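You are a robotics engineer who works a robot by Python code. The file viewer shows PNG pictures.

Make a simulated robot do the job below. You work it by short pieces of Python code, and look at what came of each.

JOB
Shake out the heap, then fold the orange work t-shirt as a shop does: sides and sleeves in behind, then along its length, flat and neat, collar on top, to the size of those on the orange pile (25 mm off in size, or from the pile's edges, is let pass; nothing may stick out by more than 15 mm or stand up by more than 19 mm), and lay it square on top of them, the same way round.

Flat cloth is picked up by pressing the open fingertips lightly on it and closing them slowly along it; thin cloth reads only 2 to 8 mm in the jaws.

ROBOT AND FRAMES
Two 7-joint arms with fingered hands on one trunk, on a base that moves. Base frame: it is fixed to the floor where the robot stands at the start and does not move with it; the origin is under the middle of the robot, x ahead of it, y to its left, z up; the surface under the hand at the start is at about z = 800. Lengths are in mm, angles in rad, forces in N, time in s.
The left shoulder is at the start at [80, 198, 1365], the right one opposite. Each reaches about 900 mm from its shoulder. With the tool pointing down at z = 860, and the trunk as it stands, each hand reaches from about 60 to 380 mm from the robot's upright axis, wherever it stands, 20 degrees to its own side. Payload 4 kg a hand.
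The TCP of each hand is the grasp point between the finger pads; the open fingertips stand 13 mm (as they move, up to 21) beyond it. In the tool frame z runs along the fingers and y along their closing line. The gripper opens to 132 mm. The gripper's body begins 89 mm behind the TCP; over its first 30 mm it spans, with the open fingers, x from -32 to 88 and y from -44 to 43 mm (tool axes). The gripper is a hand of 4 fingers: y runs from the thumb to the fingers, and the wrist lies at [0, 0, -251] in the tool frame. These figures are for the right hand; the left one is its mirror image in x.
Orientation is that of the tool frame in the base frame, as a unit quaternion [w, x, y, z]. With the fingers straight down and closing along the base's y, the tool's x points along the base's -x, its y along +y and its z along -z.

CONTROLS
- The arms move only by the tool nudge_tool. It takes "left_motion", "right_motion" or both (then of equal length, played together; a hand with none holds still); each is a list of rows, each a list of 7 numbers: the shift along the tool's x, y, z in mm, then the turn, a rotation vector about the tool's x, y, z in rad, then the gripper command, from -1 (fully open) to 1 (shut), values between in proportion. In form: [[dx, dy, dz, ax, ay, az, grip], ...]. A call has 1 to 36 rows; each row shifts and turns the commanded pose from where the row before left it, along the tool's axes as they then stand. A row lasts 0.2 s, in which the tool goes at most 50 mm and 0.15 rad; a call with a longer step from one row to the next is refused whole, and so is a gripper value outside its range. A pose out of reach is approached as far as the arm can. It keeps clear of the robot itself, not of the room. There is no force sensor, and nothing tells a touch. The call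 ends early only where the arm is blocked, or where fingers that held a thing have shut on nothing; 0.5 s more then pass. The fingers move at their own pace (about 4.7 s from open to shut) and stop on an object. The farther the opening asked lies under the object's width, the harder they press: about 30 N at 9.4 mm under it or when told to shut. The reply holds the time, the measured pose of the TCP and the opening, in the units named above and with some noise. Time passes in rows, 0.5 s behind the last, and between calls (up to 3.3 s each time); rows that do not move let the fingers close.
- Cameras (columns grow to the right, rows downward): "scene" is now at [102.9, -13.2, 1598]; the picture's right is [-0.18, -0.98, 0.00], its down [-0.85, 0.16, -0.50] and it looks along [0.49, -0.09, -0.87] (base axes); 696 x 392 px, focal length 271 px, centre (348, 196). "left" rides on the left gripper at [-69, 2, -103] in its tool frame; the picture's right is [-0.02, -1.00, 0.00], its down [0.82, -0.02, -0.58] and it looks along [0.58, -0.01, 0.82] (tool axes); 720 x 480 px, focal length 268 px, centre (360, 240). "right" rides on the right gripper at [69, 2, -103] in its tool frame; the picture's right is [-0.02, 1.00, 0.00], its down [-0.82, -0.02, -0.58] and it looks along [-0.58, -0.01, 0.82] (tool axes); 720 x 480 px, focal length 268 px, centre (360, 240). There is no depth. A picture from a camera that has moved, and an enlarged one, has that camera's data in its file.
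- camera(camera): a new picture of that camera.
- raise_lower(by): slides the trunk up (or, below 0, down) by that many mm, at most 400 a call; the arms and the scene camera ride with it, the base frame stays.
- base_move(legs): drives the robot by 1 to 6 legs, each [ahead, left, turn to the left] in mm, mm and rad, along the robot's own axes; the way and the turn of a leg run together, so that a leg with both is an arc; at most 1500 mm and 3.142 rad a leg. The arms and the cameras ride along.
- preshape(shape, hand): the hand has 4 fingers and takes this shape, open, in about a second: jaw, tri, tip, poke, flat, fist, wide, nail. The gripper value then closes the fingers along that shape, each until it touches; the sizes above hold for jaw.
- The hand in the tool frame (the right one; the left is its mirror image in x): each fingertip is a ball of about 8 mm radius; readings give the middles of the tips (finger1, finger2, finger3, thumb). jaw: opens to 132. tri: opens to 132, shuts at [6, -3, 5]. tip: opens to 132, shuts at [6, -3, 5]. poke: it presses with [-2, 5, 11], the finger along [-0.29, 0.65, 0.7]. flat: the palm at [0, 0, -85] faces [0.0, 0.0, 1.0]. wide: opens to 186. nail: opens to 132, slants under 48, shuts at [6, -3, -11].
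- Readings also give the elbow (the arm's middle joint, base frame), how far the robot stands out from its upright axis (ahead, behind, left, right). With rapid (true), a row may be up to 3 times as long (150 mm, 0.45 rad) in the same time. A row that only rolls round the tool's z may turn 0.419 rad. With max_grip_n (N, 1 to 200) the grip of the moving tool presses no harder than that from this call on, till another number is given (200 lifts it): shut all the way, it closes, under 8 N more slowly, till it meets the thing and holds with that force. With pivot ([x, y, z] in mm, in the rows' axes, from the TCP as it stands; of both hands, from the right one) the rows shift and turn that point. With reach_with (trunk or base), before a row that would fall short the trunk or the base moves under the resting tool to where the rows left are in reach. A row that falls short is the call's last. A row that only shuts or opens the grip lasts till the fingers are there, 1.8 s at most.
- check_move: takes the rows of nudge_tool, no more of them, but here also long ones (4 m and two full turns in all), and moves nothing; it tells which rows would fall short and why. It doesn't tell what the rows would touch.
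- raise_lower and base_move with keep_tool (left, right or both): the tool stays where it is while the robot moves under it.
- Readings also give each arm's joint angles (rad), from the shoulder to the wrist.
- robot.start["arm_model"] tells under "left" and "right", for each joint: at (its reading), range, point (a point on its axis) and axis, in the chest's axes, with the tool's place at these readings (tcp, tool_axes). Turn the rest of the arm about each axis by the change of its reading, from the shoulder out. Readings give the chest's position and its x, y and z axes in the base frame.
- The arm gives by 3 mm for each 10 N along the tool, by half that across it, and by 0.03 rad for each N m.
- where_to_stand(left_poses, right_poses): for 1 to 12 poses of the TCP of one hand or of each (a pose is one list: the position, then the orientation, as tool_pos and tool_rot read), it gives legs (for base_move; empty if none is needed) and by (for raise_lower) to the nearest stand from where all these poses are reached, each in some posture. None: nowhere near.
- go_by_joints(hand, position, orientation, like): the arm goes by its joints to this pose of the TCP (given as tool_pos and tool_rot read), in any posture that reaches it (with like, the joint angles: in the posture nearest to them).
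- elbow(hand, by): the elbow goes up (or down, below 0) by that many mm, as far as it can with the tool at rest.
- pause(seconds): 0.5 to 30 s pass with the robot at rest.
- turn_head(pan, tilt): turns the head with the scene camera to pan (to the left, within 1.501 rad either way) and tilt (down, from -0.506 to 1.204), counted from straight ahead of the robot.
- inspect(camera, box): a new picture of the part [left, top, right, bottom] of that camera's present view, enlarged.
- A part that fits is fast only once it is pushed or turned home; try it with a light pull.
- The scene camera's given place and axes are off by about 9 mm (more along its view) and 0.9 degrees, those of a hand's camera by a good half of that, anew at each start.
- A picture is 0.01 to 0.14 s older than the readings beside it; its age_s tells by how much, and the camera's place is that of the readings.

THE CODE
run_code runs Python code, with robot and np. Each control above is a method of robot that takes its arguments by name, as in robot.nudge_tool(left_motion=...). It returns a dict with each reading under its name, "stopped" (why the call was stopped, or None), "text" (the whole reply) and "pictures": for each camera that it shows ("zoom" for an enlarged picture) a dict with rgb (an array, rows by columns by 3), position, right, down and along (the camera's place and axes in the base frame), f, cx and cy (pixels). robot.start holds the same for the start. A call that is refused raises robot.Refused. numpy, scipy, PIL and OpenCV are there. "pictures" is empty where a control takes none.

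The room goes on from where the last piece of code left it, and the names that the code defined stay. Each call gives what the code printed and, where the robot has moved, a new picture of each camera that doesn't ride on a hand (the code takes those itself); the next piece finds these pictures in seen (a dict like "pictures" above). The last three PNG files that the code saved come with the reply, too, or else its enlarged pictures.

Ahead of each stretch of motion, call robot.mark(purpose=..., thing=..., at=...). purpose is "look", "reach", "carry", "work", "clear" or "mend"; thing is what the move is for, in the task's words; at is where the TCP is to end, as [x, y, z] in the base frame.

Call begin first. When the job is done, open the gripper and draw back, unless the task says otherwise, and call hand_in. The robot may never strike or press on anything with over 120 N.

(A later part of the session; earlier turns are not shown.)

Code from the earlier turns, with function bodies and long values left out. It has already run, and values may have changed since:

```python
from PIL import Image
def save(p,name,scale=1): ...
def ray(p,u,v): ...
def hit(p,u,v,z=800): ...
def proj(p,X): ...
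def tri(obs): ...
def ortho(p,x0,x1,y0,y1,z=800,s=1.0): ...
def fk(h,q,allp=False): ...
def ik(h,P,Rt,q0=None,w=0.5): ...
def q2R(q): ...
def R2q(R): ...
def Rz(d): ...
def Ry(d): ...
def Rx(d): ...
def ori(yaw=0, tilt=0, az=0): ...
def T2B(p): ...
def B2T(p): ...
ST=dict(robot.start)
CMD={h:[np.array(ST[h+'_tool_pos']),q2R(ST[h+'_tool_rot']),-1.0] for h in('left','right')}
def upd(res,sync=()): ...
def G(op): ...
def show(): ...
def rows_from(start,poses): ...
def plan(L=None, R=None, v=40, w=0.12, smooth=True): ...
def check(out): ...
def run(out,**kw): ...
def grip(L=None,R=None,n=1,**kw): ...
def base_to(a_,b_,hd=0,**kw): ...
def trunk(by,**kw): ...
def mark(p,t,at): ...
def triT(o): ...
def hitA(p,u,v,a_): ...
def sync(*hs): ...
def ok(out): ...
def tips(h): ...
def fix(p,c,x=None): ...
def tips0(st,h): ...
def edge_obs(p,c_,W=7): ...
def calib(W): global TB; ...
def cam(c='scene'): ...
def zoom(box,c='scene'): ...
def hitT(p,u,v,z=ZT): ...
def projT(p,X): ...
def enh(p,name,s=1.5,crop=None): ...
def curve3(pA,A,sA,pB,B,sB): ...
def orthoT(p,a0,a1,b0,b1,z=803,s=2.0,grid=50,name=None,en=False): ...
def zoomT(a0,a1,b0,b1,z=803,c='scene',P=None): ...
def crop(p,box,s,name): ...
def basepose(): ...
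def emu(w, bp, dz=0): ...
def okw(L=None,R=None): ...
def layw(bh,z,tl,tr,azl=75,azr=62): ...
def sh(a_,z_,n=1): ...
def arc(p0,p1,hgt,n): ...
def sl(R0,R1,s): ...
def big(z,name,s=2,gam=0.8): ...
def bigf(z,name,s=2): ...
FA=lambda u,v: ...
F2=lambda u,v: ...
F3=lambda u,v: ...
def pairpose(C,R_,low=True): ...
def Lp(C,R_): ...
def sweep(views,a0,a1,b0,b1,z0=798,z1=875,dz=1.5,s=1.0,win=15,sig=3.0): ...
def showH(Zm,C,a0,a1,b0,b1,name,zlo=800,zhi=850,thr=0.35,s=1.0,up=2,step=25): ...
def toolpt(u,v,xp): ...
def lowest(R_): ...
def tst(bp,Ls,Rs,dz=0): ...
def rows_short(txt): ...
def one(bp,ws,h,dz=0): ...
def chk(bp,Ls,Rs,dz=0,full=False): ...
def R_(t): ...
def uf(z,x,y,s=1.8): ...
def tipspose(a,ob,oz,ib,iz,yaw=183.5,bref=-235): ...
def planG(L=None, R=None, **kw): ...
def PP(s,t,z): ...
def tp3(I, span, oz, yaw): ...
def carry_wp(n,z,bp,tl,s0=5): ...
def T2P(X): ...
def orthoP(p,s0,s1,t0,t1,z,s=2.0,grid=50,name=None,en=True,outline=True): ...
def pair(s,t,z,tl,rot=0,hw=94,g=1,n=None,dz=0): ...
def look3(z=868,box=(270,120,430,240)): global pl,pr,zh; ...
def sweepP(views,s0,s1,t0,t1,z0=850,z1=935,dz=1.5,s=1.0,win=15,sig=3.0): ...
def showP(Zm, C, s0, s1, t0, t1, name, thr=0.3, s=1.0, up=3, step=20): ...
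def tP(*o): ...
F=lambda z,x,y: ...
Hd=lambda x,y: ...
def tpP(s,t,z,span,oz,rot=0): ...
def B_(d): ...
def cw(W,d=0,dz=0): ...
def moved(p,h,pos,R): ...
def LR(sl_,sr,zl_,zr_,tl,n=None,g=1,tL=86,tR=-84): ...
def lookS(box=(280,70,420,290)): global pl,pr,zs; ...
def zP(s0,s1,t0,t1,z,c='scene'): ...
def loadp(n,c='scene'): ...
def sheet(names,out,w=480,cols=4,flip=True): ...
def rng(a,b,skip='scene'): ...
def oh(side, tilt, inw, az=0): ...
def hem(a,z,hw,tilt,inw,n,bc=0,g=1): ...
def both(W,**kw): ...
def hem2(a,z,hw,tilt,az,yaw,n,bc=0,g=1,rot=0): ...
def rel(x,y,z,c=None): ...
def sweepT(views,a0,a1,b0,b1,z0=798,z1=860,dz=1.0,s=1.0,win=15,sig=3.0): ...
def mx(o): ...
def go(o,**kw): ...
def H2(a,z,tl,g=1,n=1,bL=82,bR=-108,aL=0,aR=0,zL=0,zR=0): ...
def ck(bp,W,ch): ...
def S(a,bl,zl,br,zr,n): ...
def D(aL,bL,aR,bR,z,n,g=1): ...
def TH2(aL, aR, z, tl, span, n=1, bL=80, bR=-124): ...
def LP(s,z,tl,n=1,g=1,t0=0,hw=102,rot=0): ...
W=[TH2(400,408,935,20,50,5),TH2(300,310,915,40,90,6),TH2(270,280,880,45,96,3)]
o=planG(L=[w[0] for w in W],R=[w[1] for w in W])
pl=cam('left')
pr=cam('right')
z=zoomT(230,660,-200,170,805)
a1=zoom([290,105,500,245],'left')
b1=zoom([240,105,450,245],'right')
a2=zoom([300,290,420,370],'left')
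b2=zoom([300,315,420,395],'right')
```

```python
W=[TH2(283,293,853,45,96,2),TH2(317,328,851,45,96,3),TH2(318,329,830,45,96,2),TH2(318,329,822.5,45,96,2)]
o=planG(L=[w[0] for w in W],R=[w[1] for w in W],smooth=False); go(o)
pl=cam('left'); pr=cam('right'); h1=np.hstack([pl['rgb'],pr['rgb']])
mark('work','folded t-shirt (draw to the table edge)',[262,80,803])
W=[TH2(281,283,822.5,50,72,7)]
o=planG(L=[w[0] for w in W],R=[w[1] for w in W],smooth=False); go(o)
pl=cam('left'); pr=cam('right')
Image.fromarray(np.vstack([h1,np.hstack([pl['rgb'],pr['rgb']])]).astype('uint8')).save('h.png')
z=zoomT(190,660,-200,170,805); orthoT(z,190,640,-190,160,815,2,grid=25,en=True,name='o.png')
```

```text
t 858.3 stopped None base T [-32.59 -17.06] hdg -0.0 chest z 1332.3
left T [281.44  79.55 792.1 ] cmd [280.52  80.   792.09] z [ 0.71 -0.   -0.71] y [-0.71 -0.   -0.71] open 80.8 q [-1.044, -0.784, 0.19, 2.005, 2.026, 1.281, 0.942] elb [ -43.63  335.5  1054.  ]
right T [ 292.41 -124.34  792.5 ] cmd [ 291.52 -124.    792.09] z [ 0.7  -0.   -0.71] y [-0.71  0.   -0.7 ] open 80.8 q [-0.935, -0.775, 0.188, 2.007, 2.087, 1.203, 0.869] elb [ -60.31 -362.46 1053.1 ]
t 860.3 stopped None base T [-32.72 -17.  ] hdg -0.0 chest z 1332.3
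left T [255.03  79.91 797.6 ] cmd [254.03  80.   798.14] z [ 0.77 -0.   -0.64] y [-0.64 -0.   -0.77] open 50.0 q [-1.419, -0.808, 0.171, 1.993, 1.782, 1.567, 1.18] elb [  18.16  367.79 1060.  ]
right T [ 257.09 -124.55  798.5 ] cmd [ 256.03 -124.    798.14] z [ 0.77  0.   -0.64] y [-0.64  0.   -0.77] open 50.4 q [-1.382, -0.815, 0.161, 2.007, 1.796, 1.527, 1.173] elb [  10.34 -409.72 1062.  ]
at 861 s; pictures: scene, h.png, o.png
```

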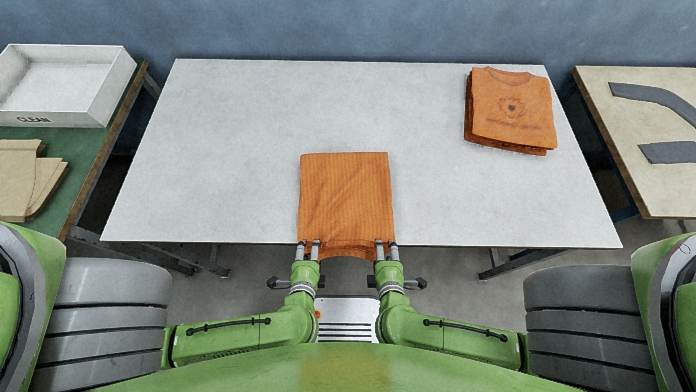

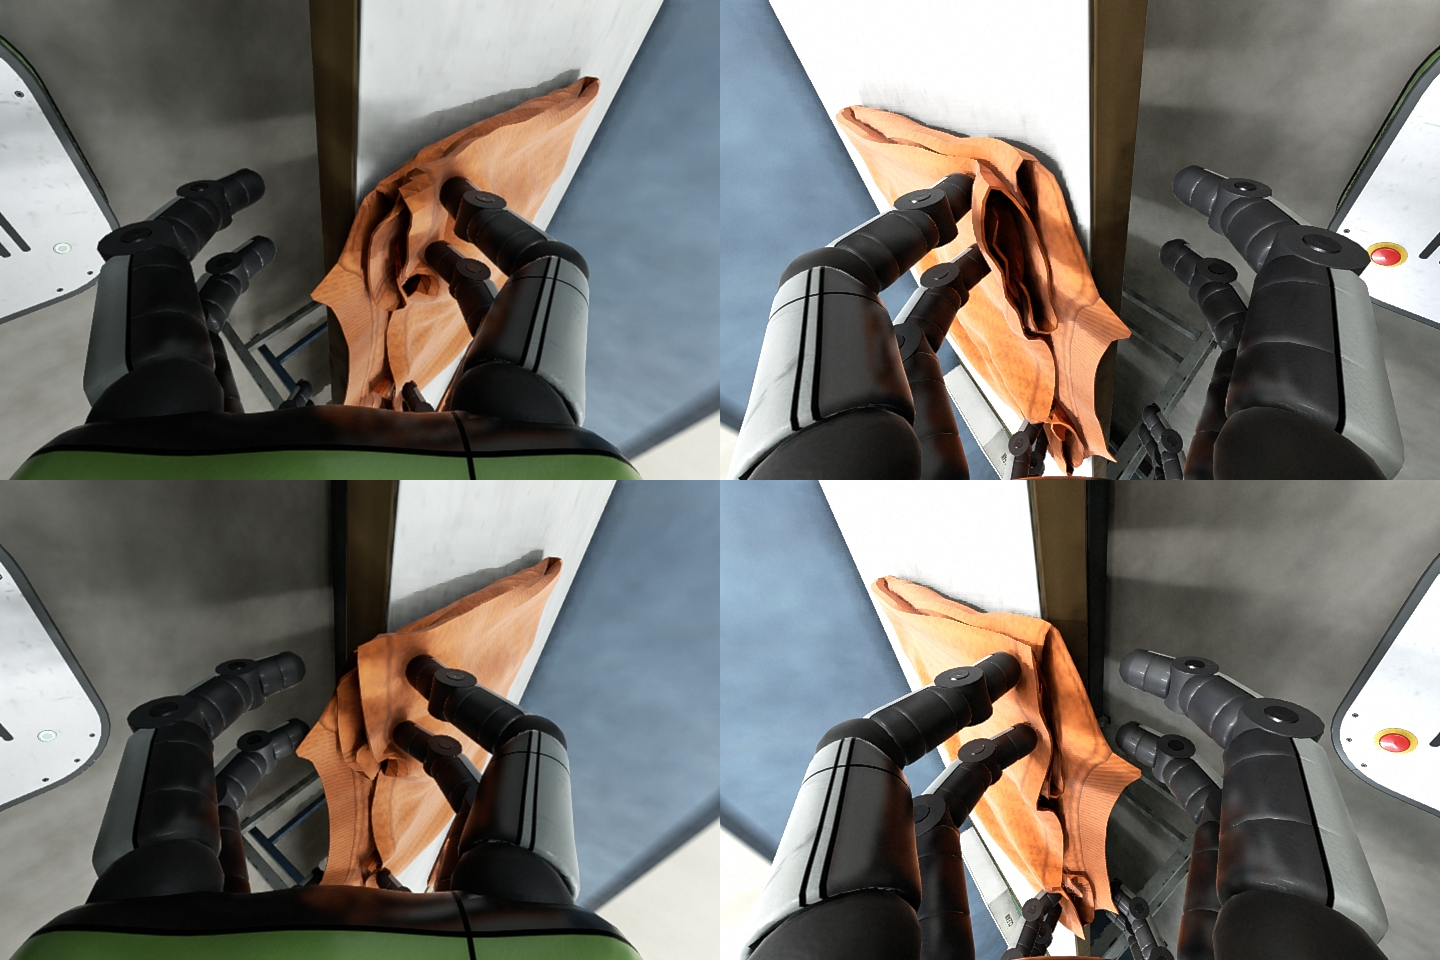

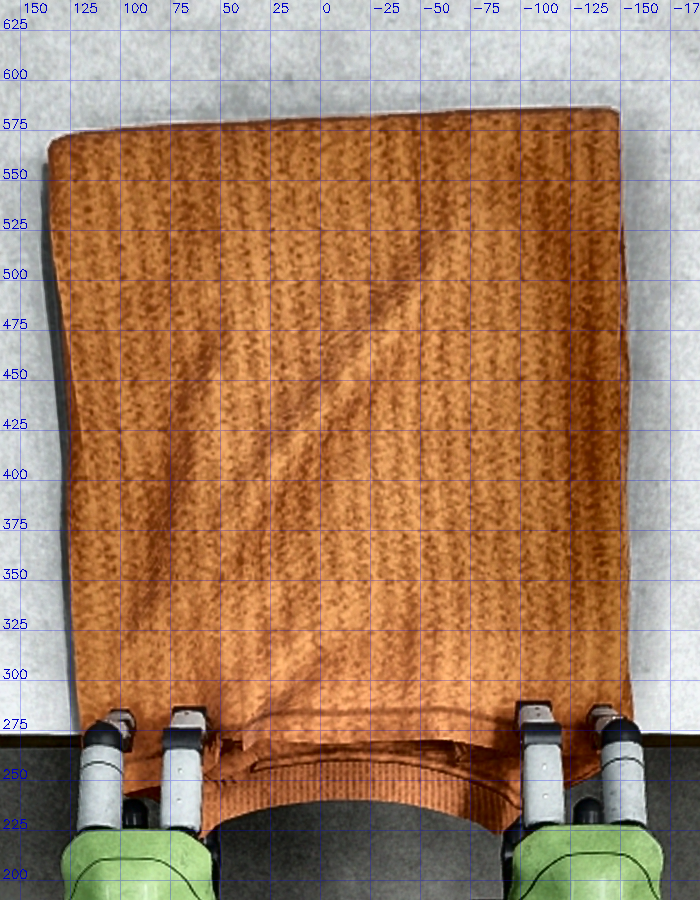

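```python
print({k:v for k,v in ST.items() if 'tip' in k})
a1=zoom([260,130,500,310],'left'); b1=zoom([230,130,470,310],'right'); a2=zoom([300,340,420,420],'left'); b2=zoom([290,380,440,480],'right')
Image.fromarray(np.vstack([np.hstack([a1['rgb'],b1['rgb']]),np.hstack([a2['rgb'],b2['rgb']])]).astype('uint8')).save('h.png')
print('tips',triT([(pl,296,755-480),(pr,1080-720,936-480)]))
zn=zoomT(200,330,-175,140,810); big(zn,'z.png',1.7)
```

```text
{'left_fingertips': [[-18.2, 30.0, 4.0], [18.0, 30.1, 4.6], [18.1, -30.7, 3.6], [-19.0, -32.8, 5.4]], 'right_fingertips': [[17.0, 29.8, 4.4], [-18.4, 30.2, 4.2], [-18.3, -31.0, 3.4], [20.0, -33.0, 3.6]]}
tips (array([228.38,  76.82, 810.54]), array([13.7, 13.7]))
at 861 s; pictures: h.png, z.png
```

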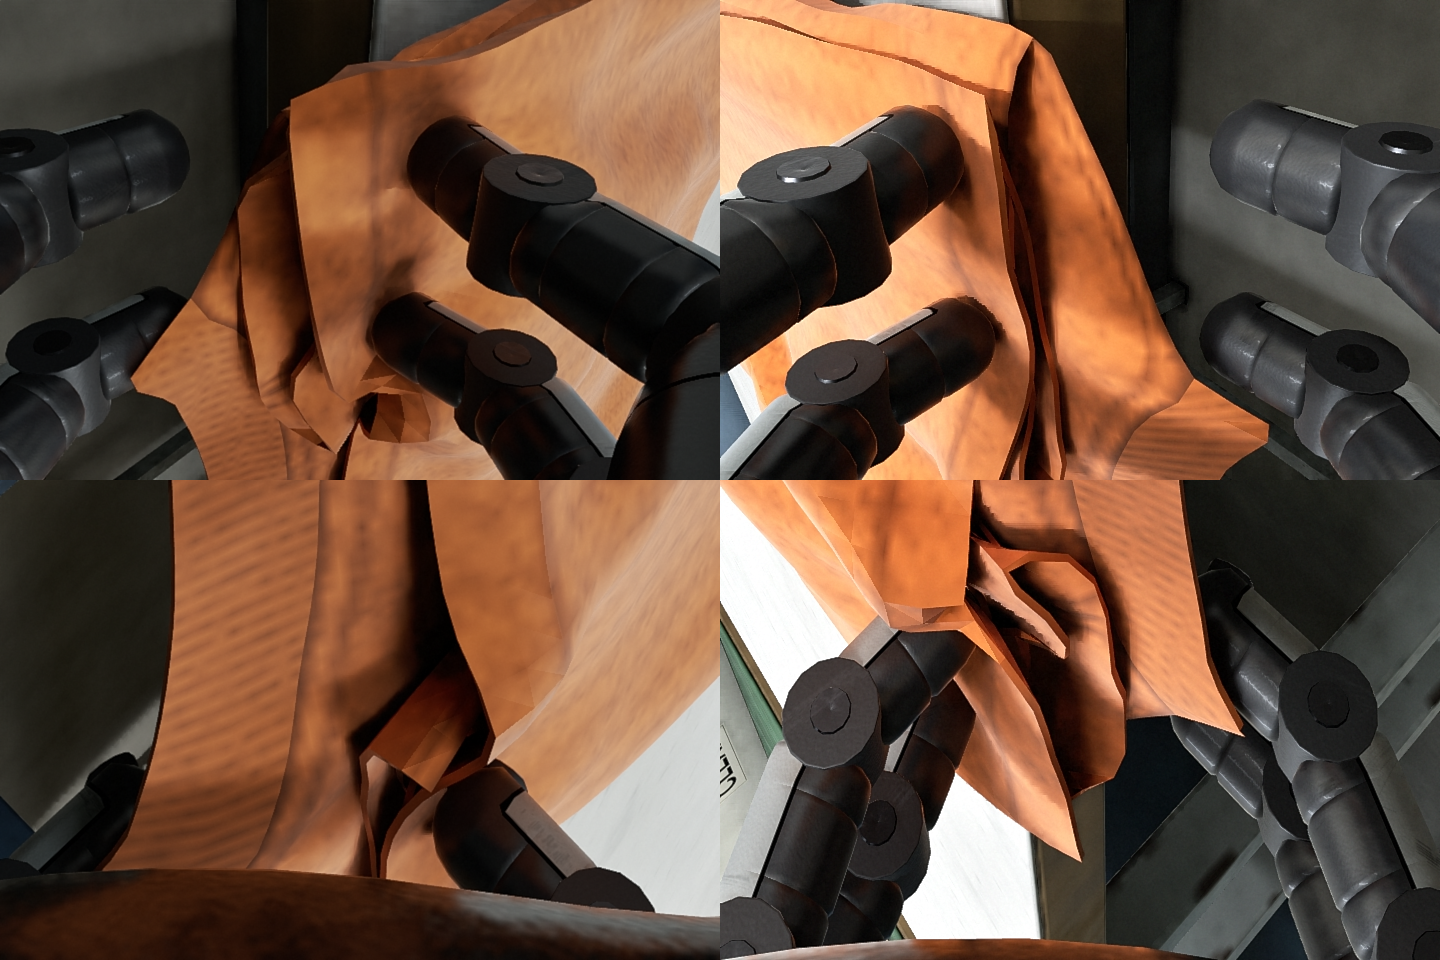

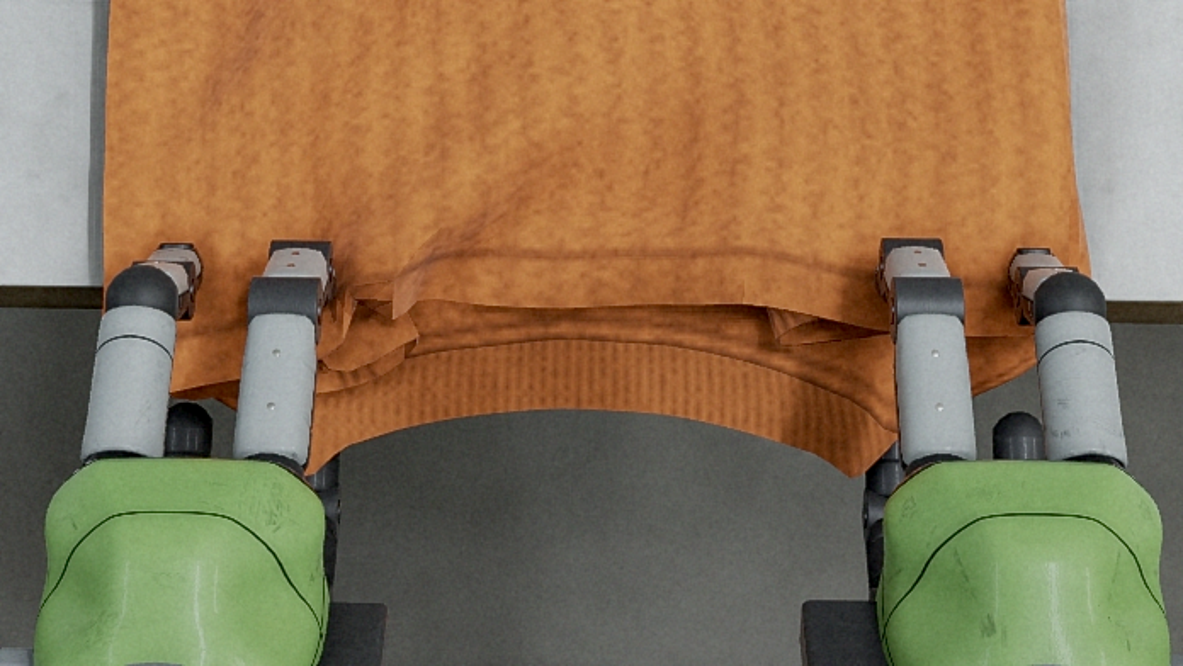

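```python
R50=ori(90,50,0); gq=CMD['right'][2]
o=plan(R=[([260,-123,809],R50,gq,2),([271,-122,807],R50,gq,2),([271,-122,796.5],R50,gq,2),([271,-122,796.5],R50,gq,1),([253,-122,796.5],R50,gq,5)],smooth=False); go(o)
print({k:v for k,v in ST.items() if 'tip' in k})
a1=zoom([260,130,500,310],'left'); b1=zoom([230,130,470,310],'right')
Image.fromarray(np.hstack([a1['rgb'],b1['rgb']]).astype('uint8')).save('h.png')
zn=zoomT(200,330,-175,140,810); big(zn,'z.png',1.7)
z=zoomT(190,660,-200,170,805); orthoT(z,190,640,-190,160,815,2,grid=25,en=True,name='o.png')
```

```text
t 863.8 stopped None base T [-32.59 -17.06] hdg -0.0 chest z 1332.3
left T [255.06  79.82 798.1 ] cmd [254.03  80.   798.14] z [ 0.77 -0.   -0.64] y [-0.64 -0.   -0.77] open 40.6 q [-1.417, -0.808, 0.171, 1.993, 1.782, 1.569, 1.178] elb [  18.16  367.79 1060.  ]
right T [ 254.17 -121.66  797.7 ] cmd [ 253.  -122.   796.5] z [ 0.77  0.   -0.64] y [-0.64 -0.   -0.77] open 38.5 q [-1.419, -0.81, 0.164, 1.998, 1.782, 1.564, 1.182] elb [  17.61 -409.29 1061.  ]
{'left_fingertips': [[-18.1, 25.6, 4.5], [18.3, 25.6, 4.3], [18.2, -27.3, 5.0], [-19.6, -28.3, 4.7]], 'right_fingertips': [[17.7, 24.7, 4.8], [-17.8, 26.4, 4.7], [-17.8, -28.4, 4.4], [19.0, -27.9, 5.9]]}
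at 864 s; pictures: scene, h.png, z.png, o.png
```

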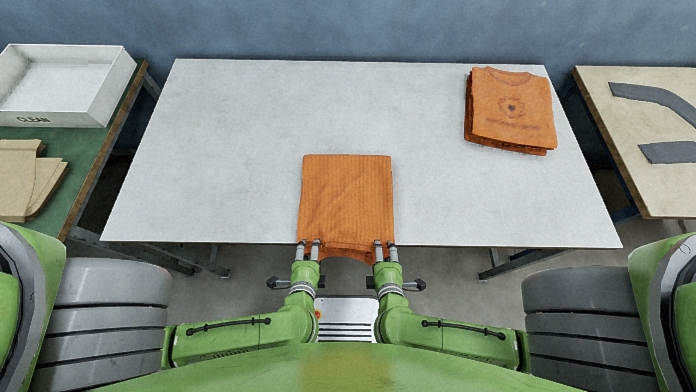

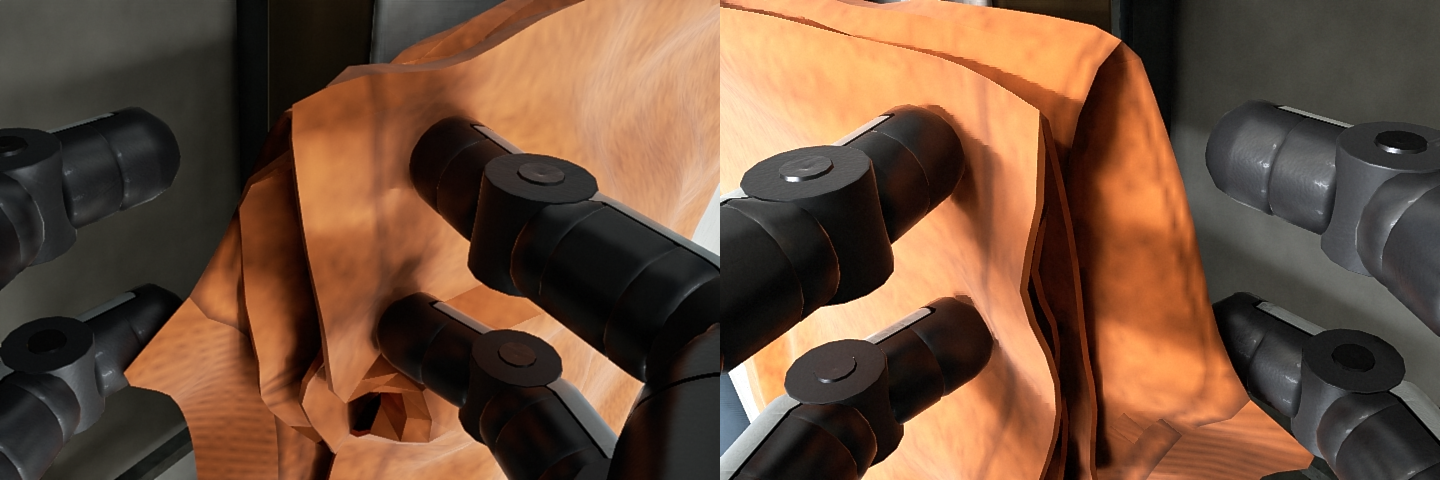

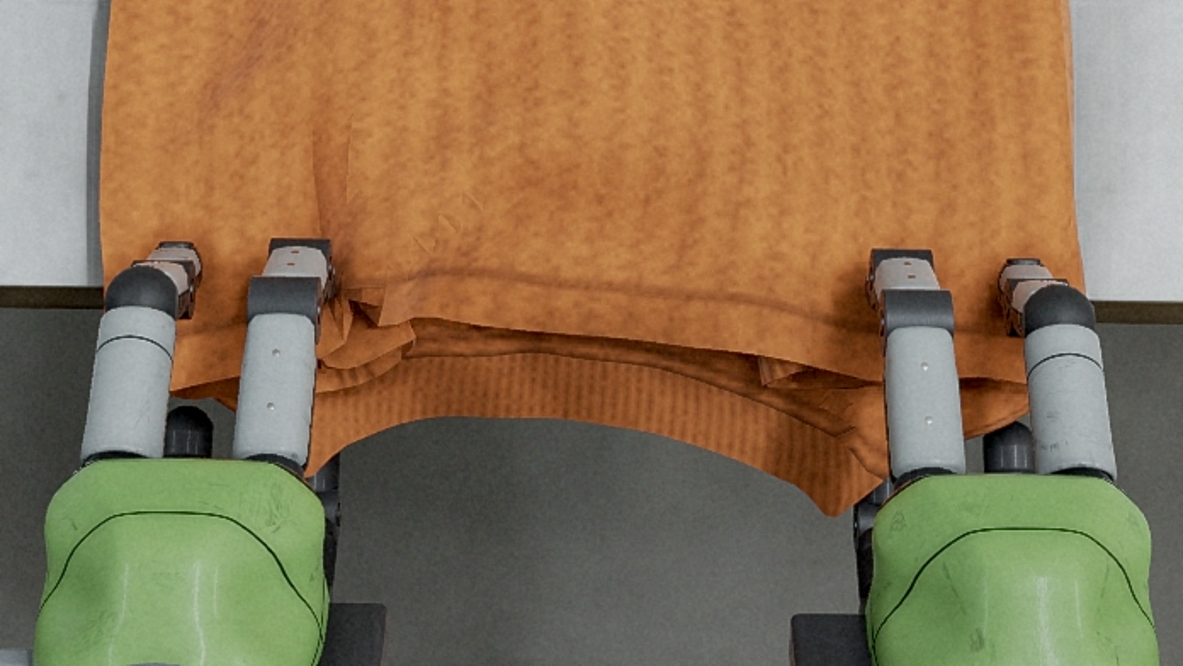

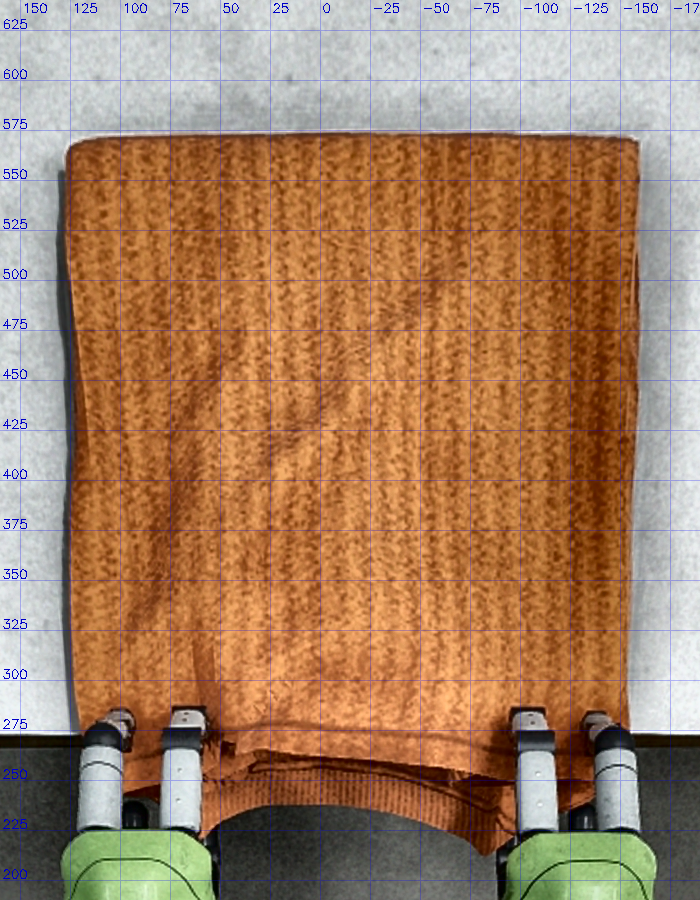

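```python
mark('reach','open end of the folded t-shirt (shoulders and hem)',[264,80,809])
kw=dict(bL=80,bR=-122)
CMD['left'][2]=G(42); CMD['right'][2]=G(42)
W=[H2(263.5,809.5,58,G(8),6,**kw),H2(263.5,810,58,1,2,**kw),H2(263.5,810,58,1,1,**kw)]
o=planG(L=[w[0] for w in W],R=[w[1] for w in W],smooth=False); go(o)
a1=zoom([250,110,490,310],'left'); b1=zoom([230,110,470,310],'right'); h1=np.hstack([a1['rgb'],b1['rgb']])
mark('carry','folded t-shirt',PP(270,102,900))
go(both([H2(268,835,56,1,2,**kw),H2(285,880,50,1,3,**kw)]))
a1=zoom([250,110,490,310],'left'); b1=zoom([230,110,470,310],'right')
Image.fromarray(np.vstack([h1,np.hstack([a1['rgb'],b1['rgb']])]).astype('uint8')).save('h.png')
z=zoomT(190,660,-200,170,825); big(z,'z.png',1.6)
```

```text
t 866.5 stopped None base T [-32.59 -17.06] hdg -0.0 chest z 1332.3
left T [263.54  79.51 810.6 ] cmd [263.5  80.  810. ] z [ 0.85 -0.   -0.53] y [-0.53 -0.   -0.85] open 13.3 q [-1.531, -0.785, 0.155, 1.943, 1.602, 1.677, 1.264] elb [  40.01  365.93 1057.  ]
right T [ 263.57 -122.17  811.1 ] cmd [ 263.5 -122.   810. ] z [ 0.85  0.   -0.53] y [-0.53  0.   -0.85] open 14.0 q [-1.527, -0.791, 0.15, 1.951, 1.602, 1.67, 1.267] elb [  38.46 -408.32 1058.  ]
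t 868.6 stopped None base T [-32.59 -17.06] hdg -0.0 chest z 1332.3
left T [286.28  79.65 879.8 ] cmd [285.  80. 880.] z [ 0.77 -0.   -0.64] y [-0.64  0.   -0.77] open 10.5 q [-1.136, -0.899, 0.291, 2.203, 1.885, 1.494, 0.831] elb [ -35.44  357.45 1069.  ]
right T [ 286.53 -122.06  880.8 ] cmd [ 285. -122.  880.] z [ 0.77 -0.   -0.64] y [-0.64  0.   -0.77] open 11.5 q [-1.114, -0.904, 0.286, 2.213, 1.902, 1.475, 0.817] elb [ -41.12 -395.99 1071.  ]
at 870 s; pictures: scene, h.png, z.png
```

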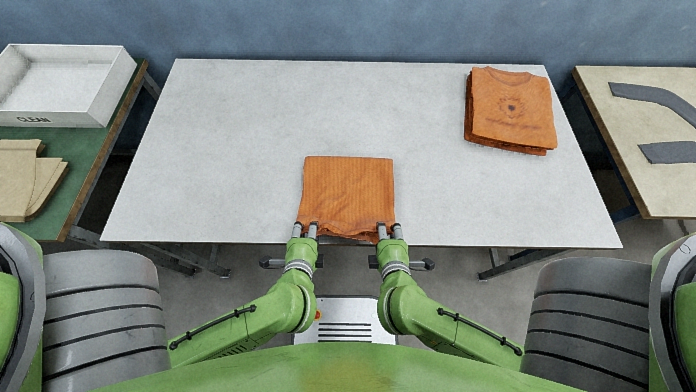

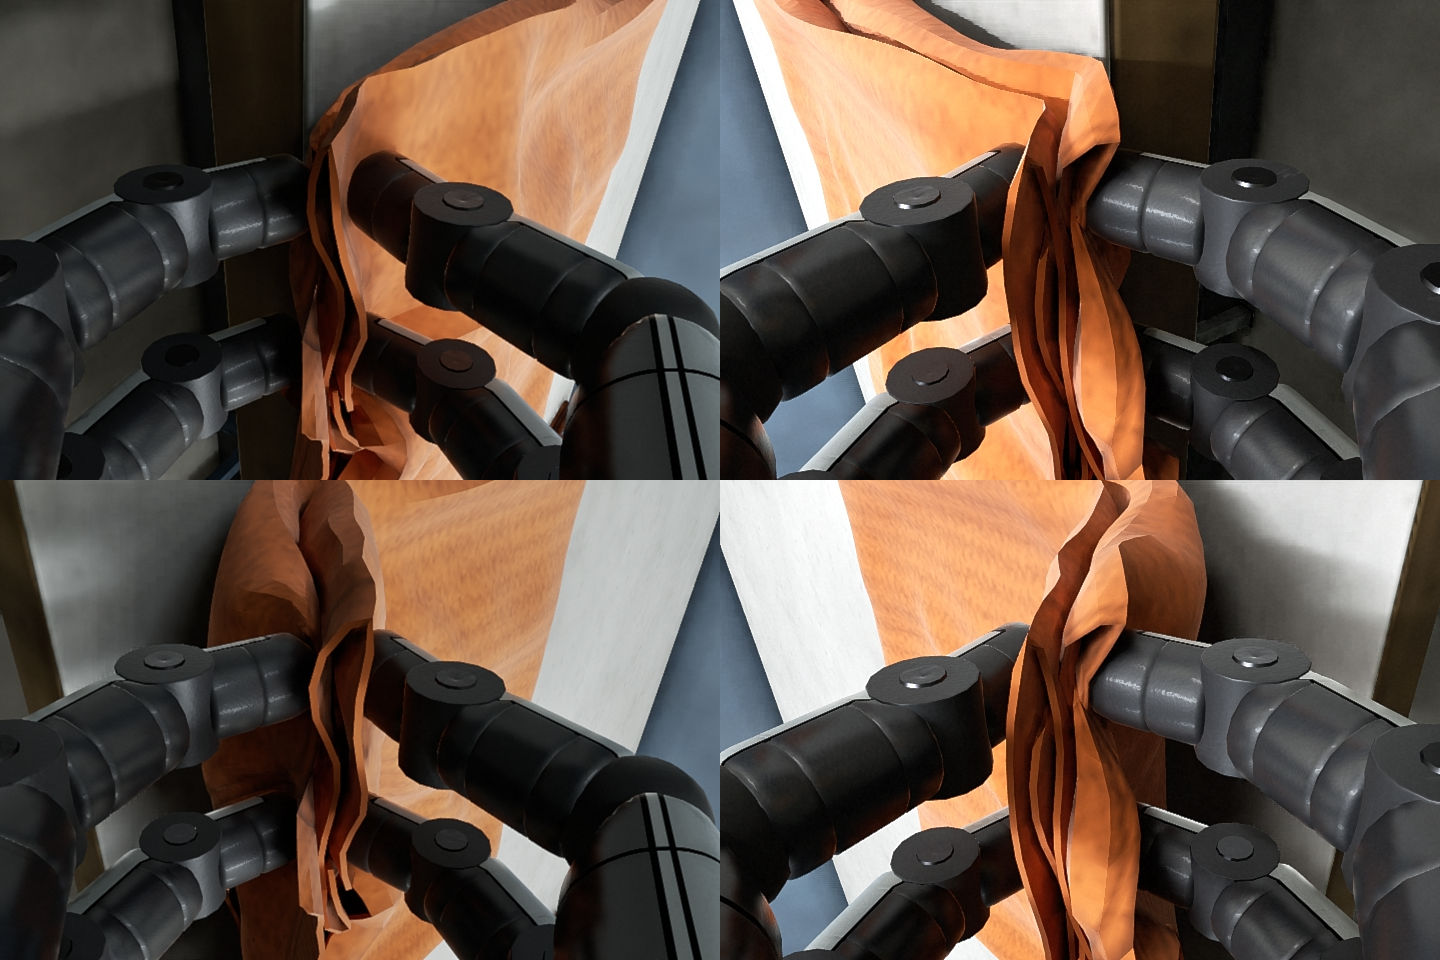

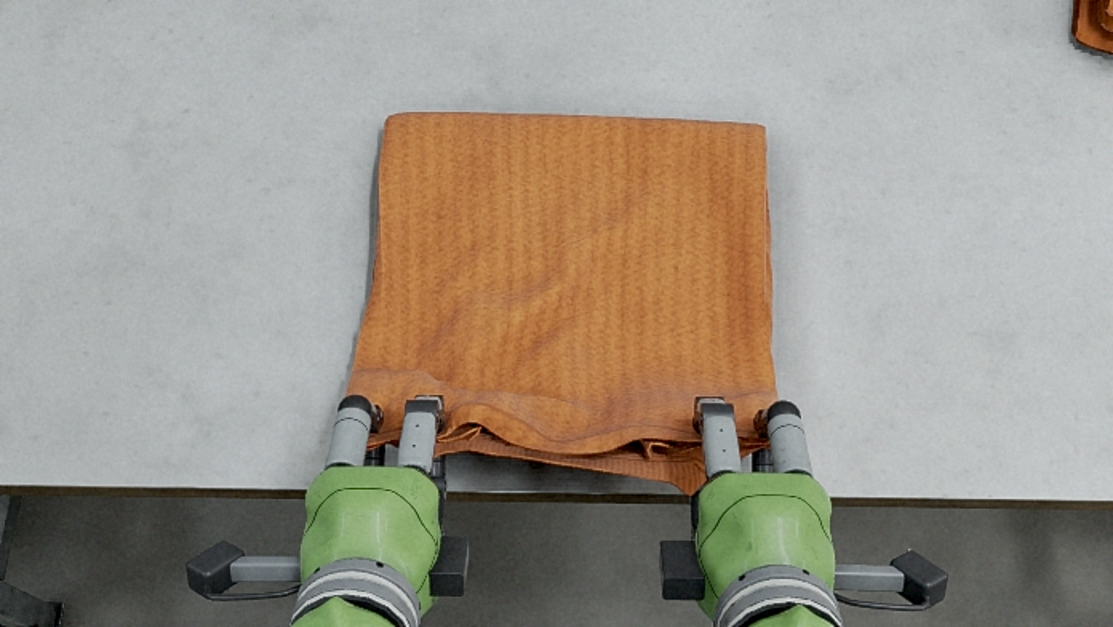

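```python
pl=cam('left'); pr=cam('right')
a1=zoom([270,200,450,400],'left'); b1=zoom([280,340,430,470],'right'); a2=zoom([270,330,420,430],'left'); b2=zoom([270,200,450,400],'right')
Image.fromarray(np.vstack([np.hstack([a1['rgb'],b1['rgb']]),np.hstack([a2['rgb'],b2['rgb']])]).astype('uint8')).save('h.png')
zn=zoomT(230,350,-170,130,880); big(zn,'z.png',1.8)
```

```text
at 870 s; pictures: h.png, z.png
```

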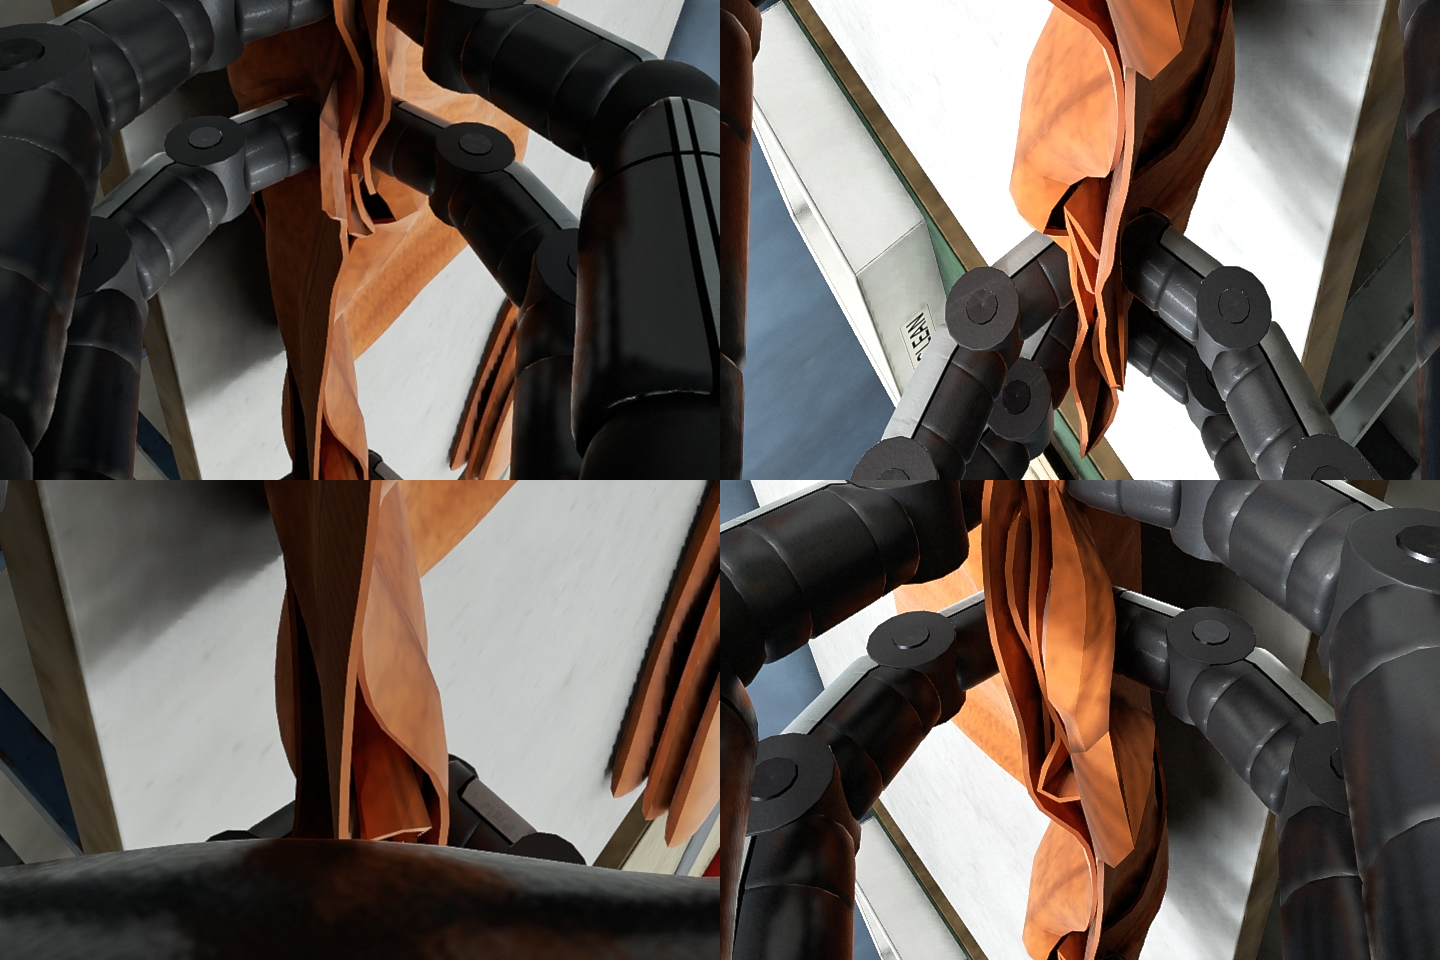

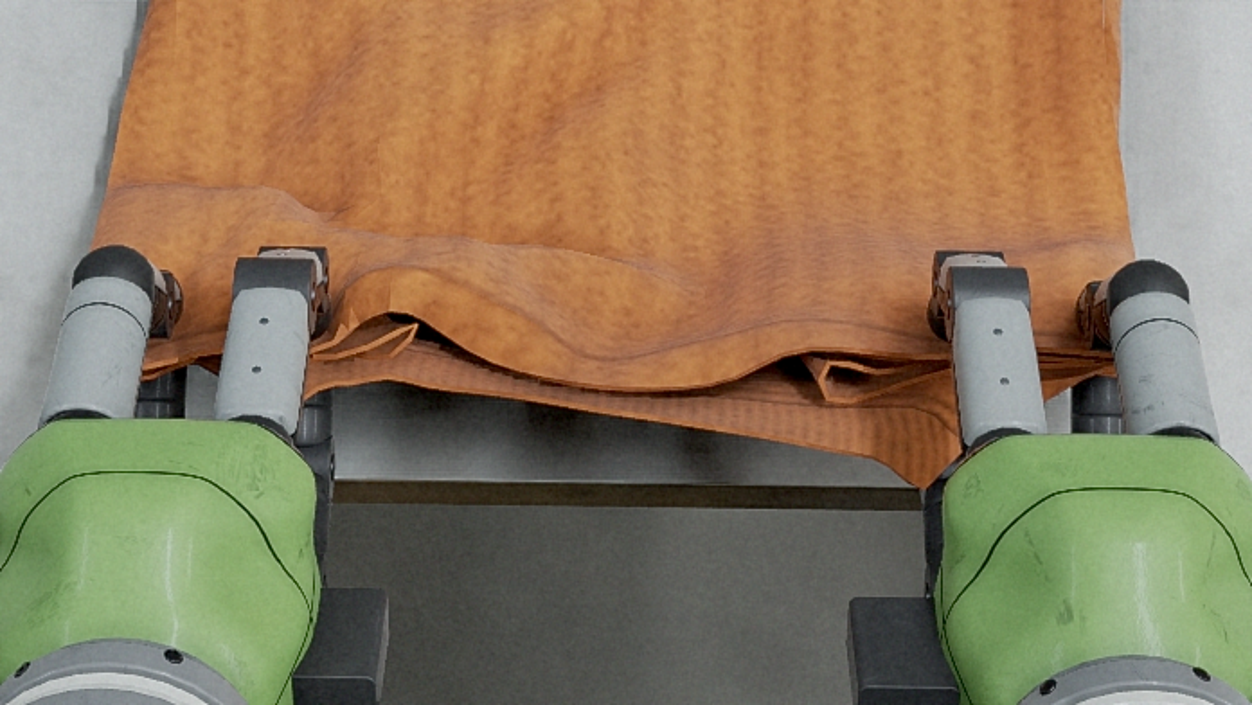

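```python
def tool(h,X):
    return (CMD[h][1].T@(T2B(X)-np.array(ST[h+'_tool_pos']))).round(1)
for nm,h,o in(('L collar tip','left',[(a1,333,217),(b1,402,388)]),('R collar tip','right',[(b2,1115-720,865-480),(zn,922/1.8,488/1.8)]),('R neck','right',[(b2,1080-720,752-480),(zn,962/1.8,450/1.8)])):
    X,e=triT(o); print(nm,X.round(0),e,tool(h,X))
a3=zoom([300,130,420,320],'left'); big(a3,'a.png',2); b3=zoom([320,375,410,470],'right'); big(b3,'b.png',2)
```

```text
L collar tip [268.  62. 895.] [0.7 0.7] [ 17.6   0.  -24.1]
R collar tip [248. -89. 904.] [0.8 0.8] [-32.8   6.7 -44.7]
R neck [ 260. -100.  900.] [2.2 2.2] [-21.6   2.5 -32.5]
at 870 s; pictures: a.png, b.png
```

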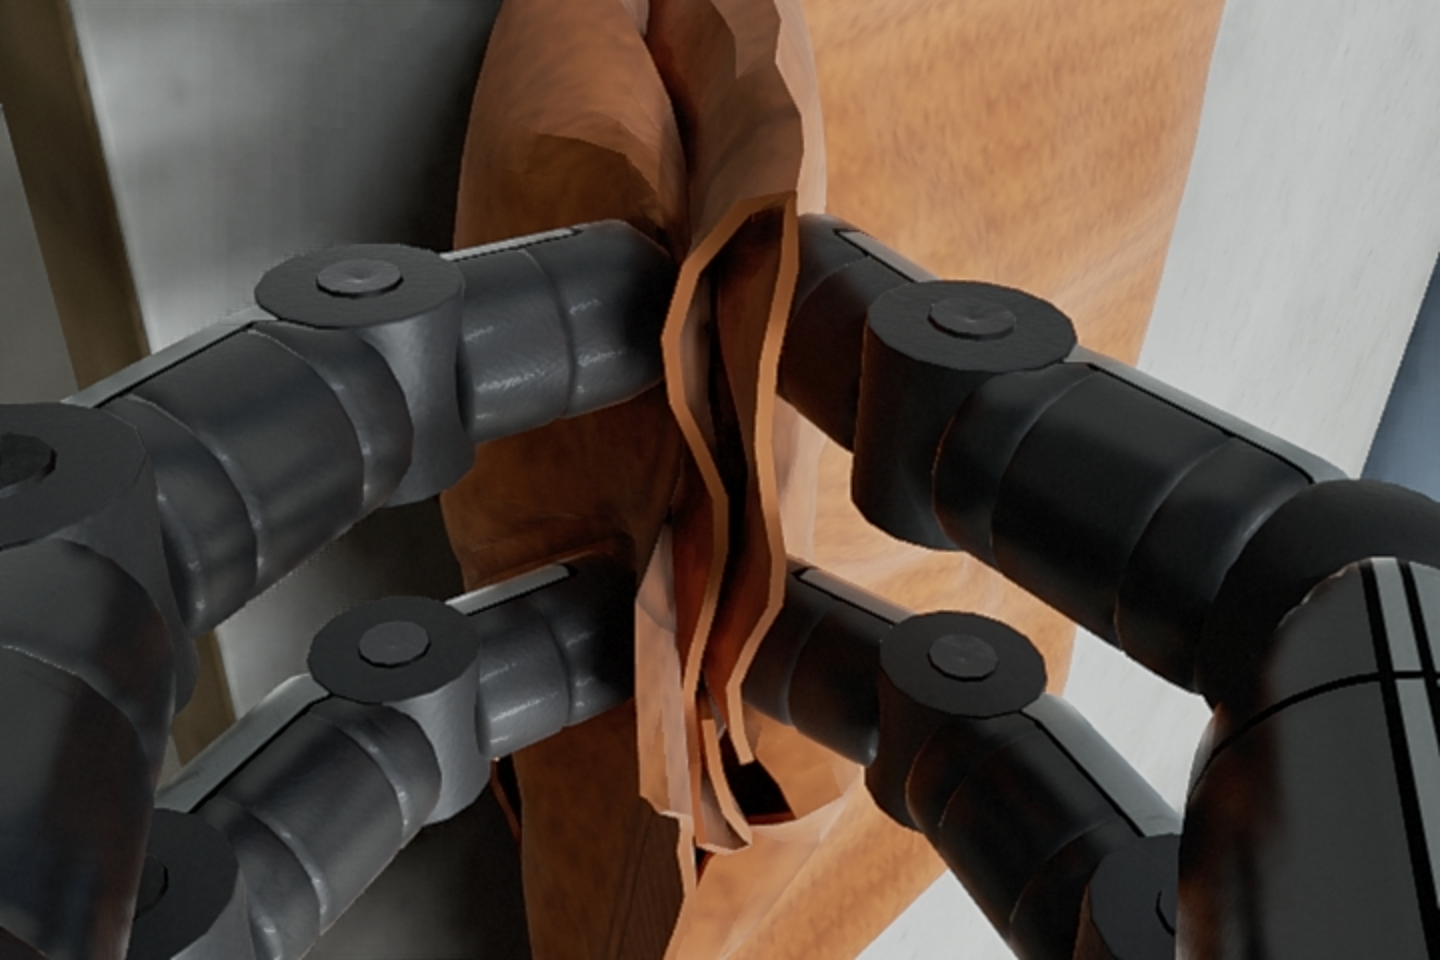

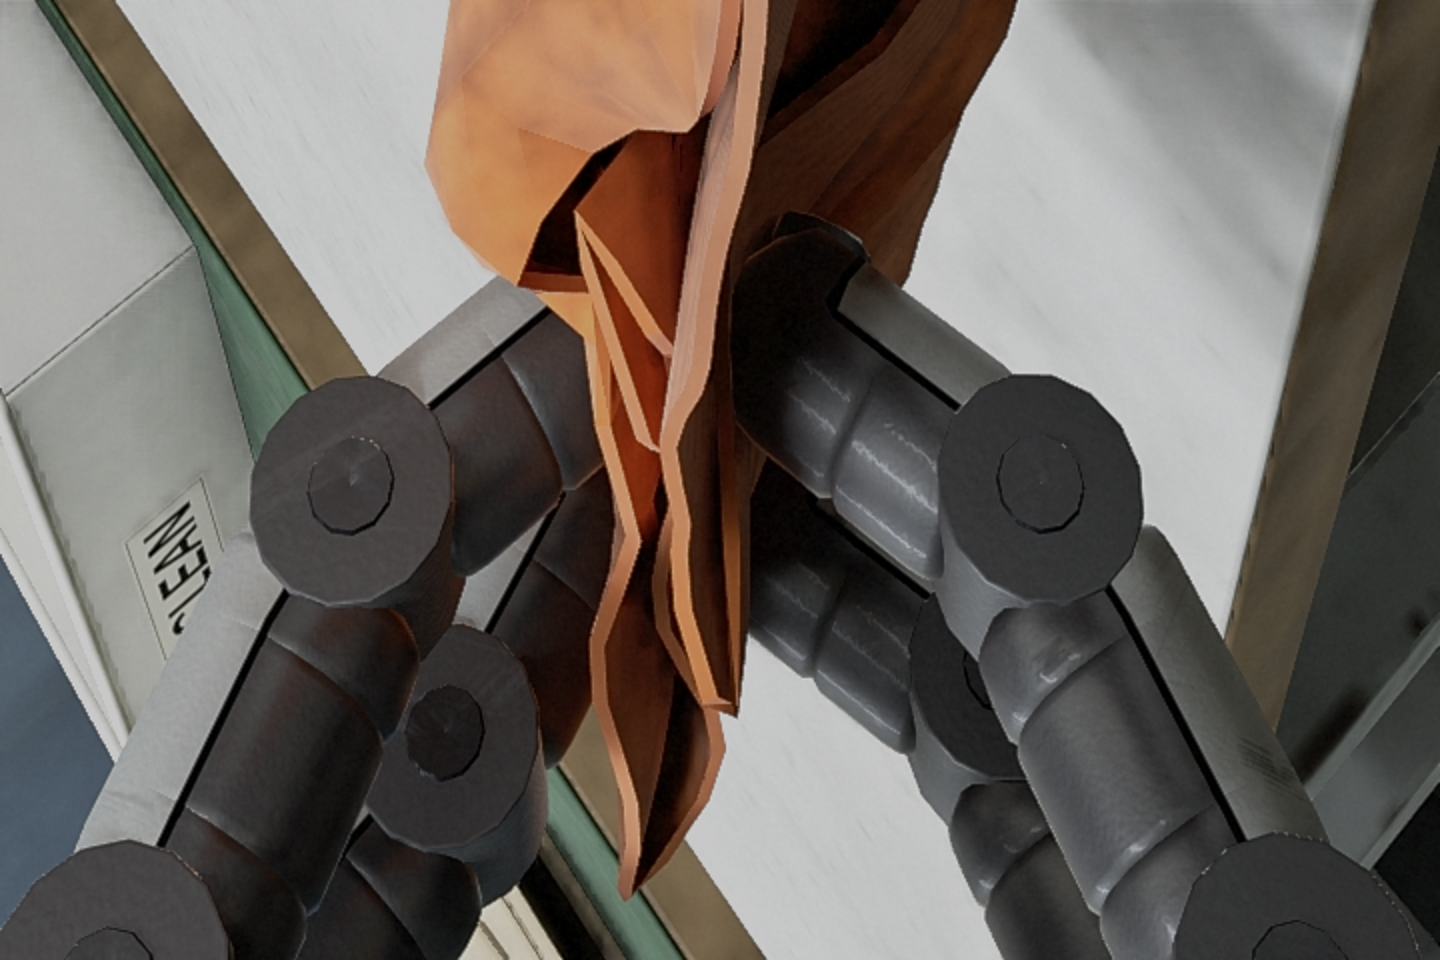

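```python
for ba in(-33,-100,-160,-220):
  for ch in(1332,1260):
    W=[H2(255,809,58,**kw),H2(240,800,70,**kw),H2(235,790,82,**kw),H2(261,807,82,**kw),H2(261,807,92,**kw),H2(285,880,50,**kw),H2(400,1010,35,**kw),H2(480,1150,30,**kw)]
    print(ba,ch,chk((ba,-17,0),[w[0] for w in W],[H2(255,809,58,**kw)[1]]*5+[w[1] for w in W[5:]],dz=ch-1332)[:150])
z=zoomT(250,660,-200,170,815); orthoT(z,250,640,-190,160,815,2,grid=25,en=True,name='o.png')
pl=cam('left'); pr=cam('right'); Image.fromarray(np.hstack([pl['rgb'],pr['rgb']]).astype('uint8')).save('h.png')
```

```text
-33 1332 L[2, 3, 4, 5|joint 1|7,0.07] 
-33 1260 L[2, 3, 4, 5, 8|joint 1|7,0.07] R[8|joint 3, 6|31,0.02] 
-100 1332 ok
-100 1260 ok
-160 1332 ok
-160 1260 ok
-220 1332 ok
-220 1260 ok
at 870 s; pictures: scene, o.png, h.png
```

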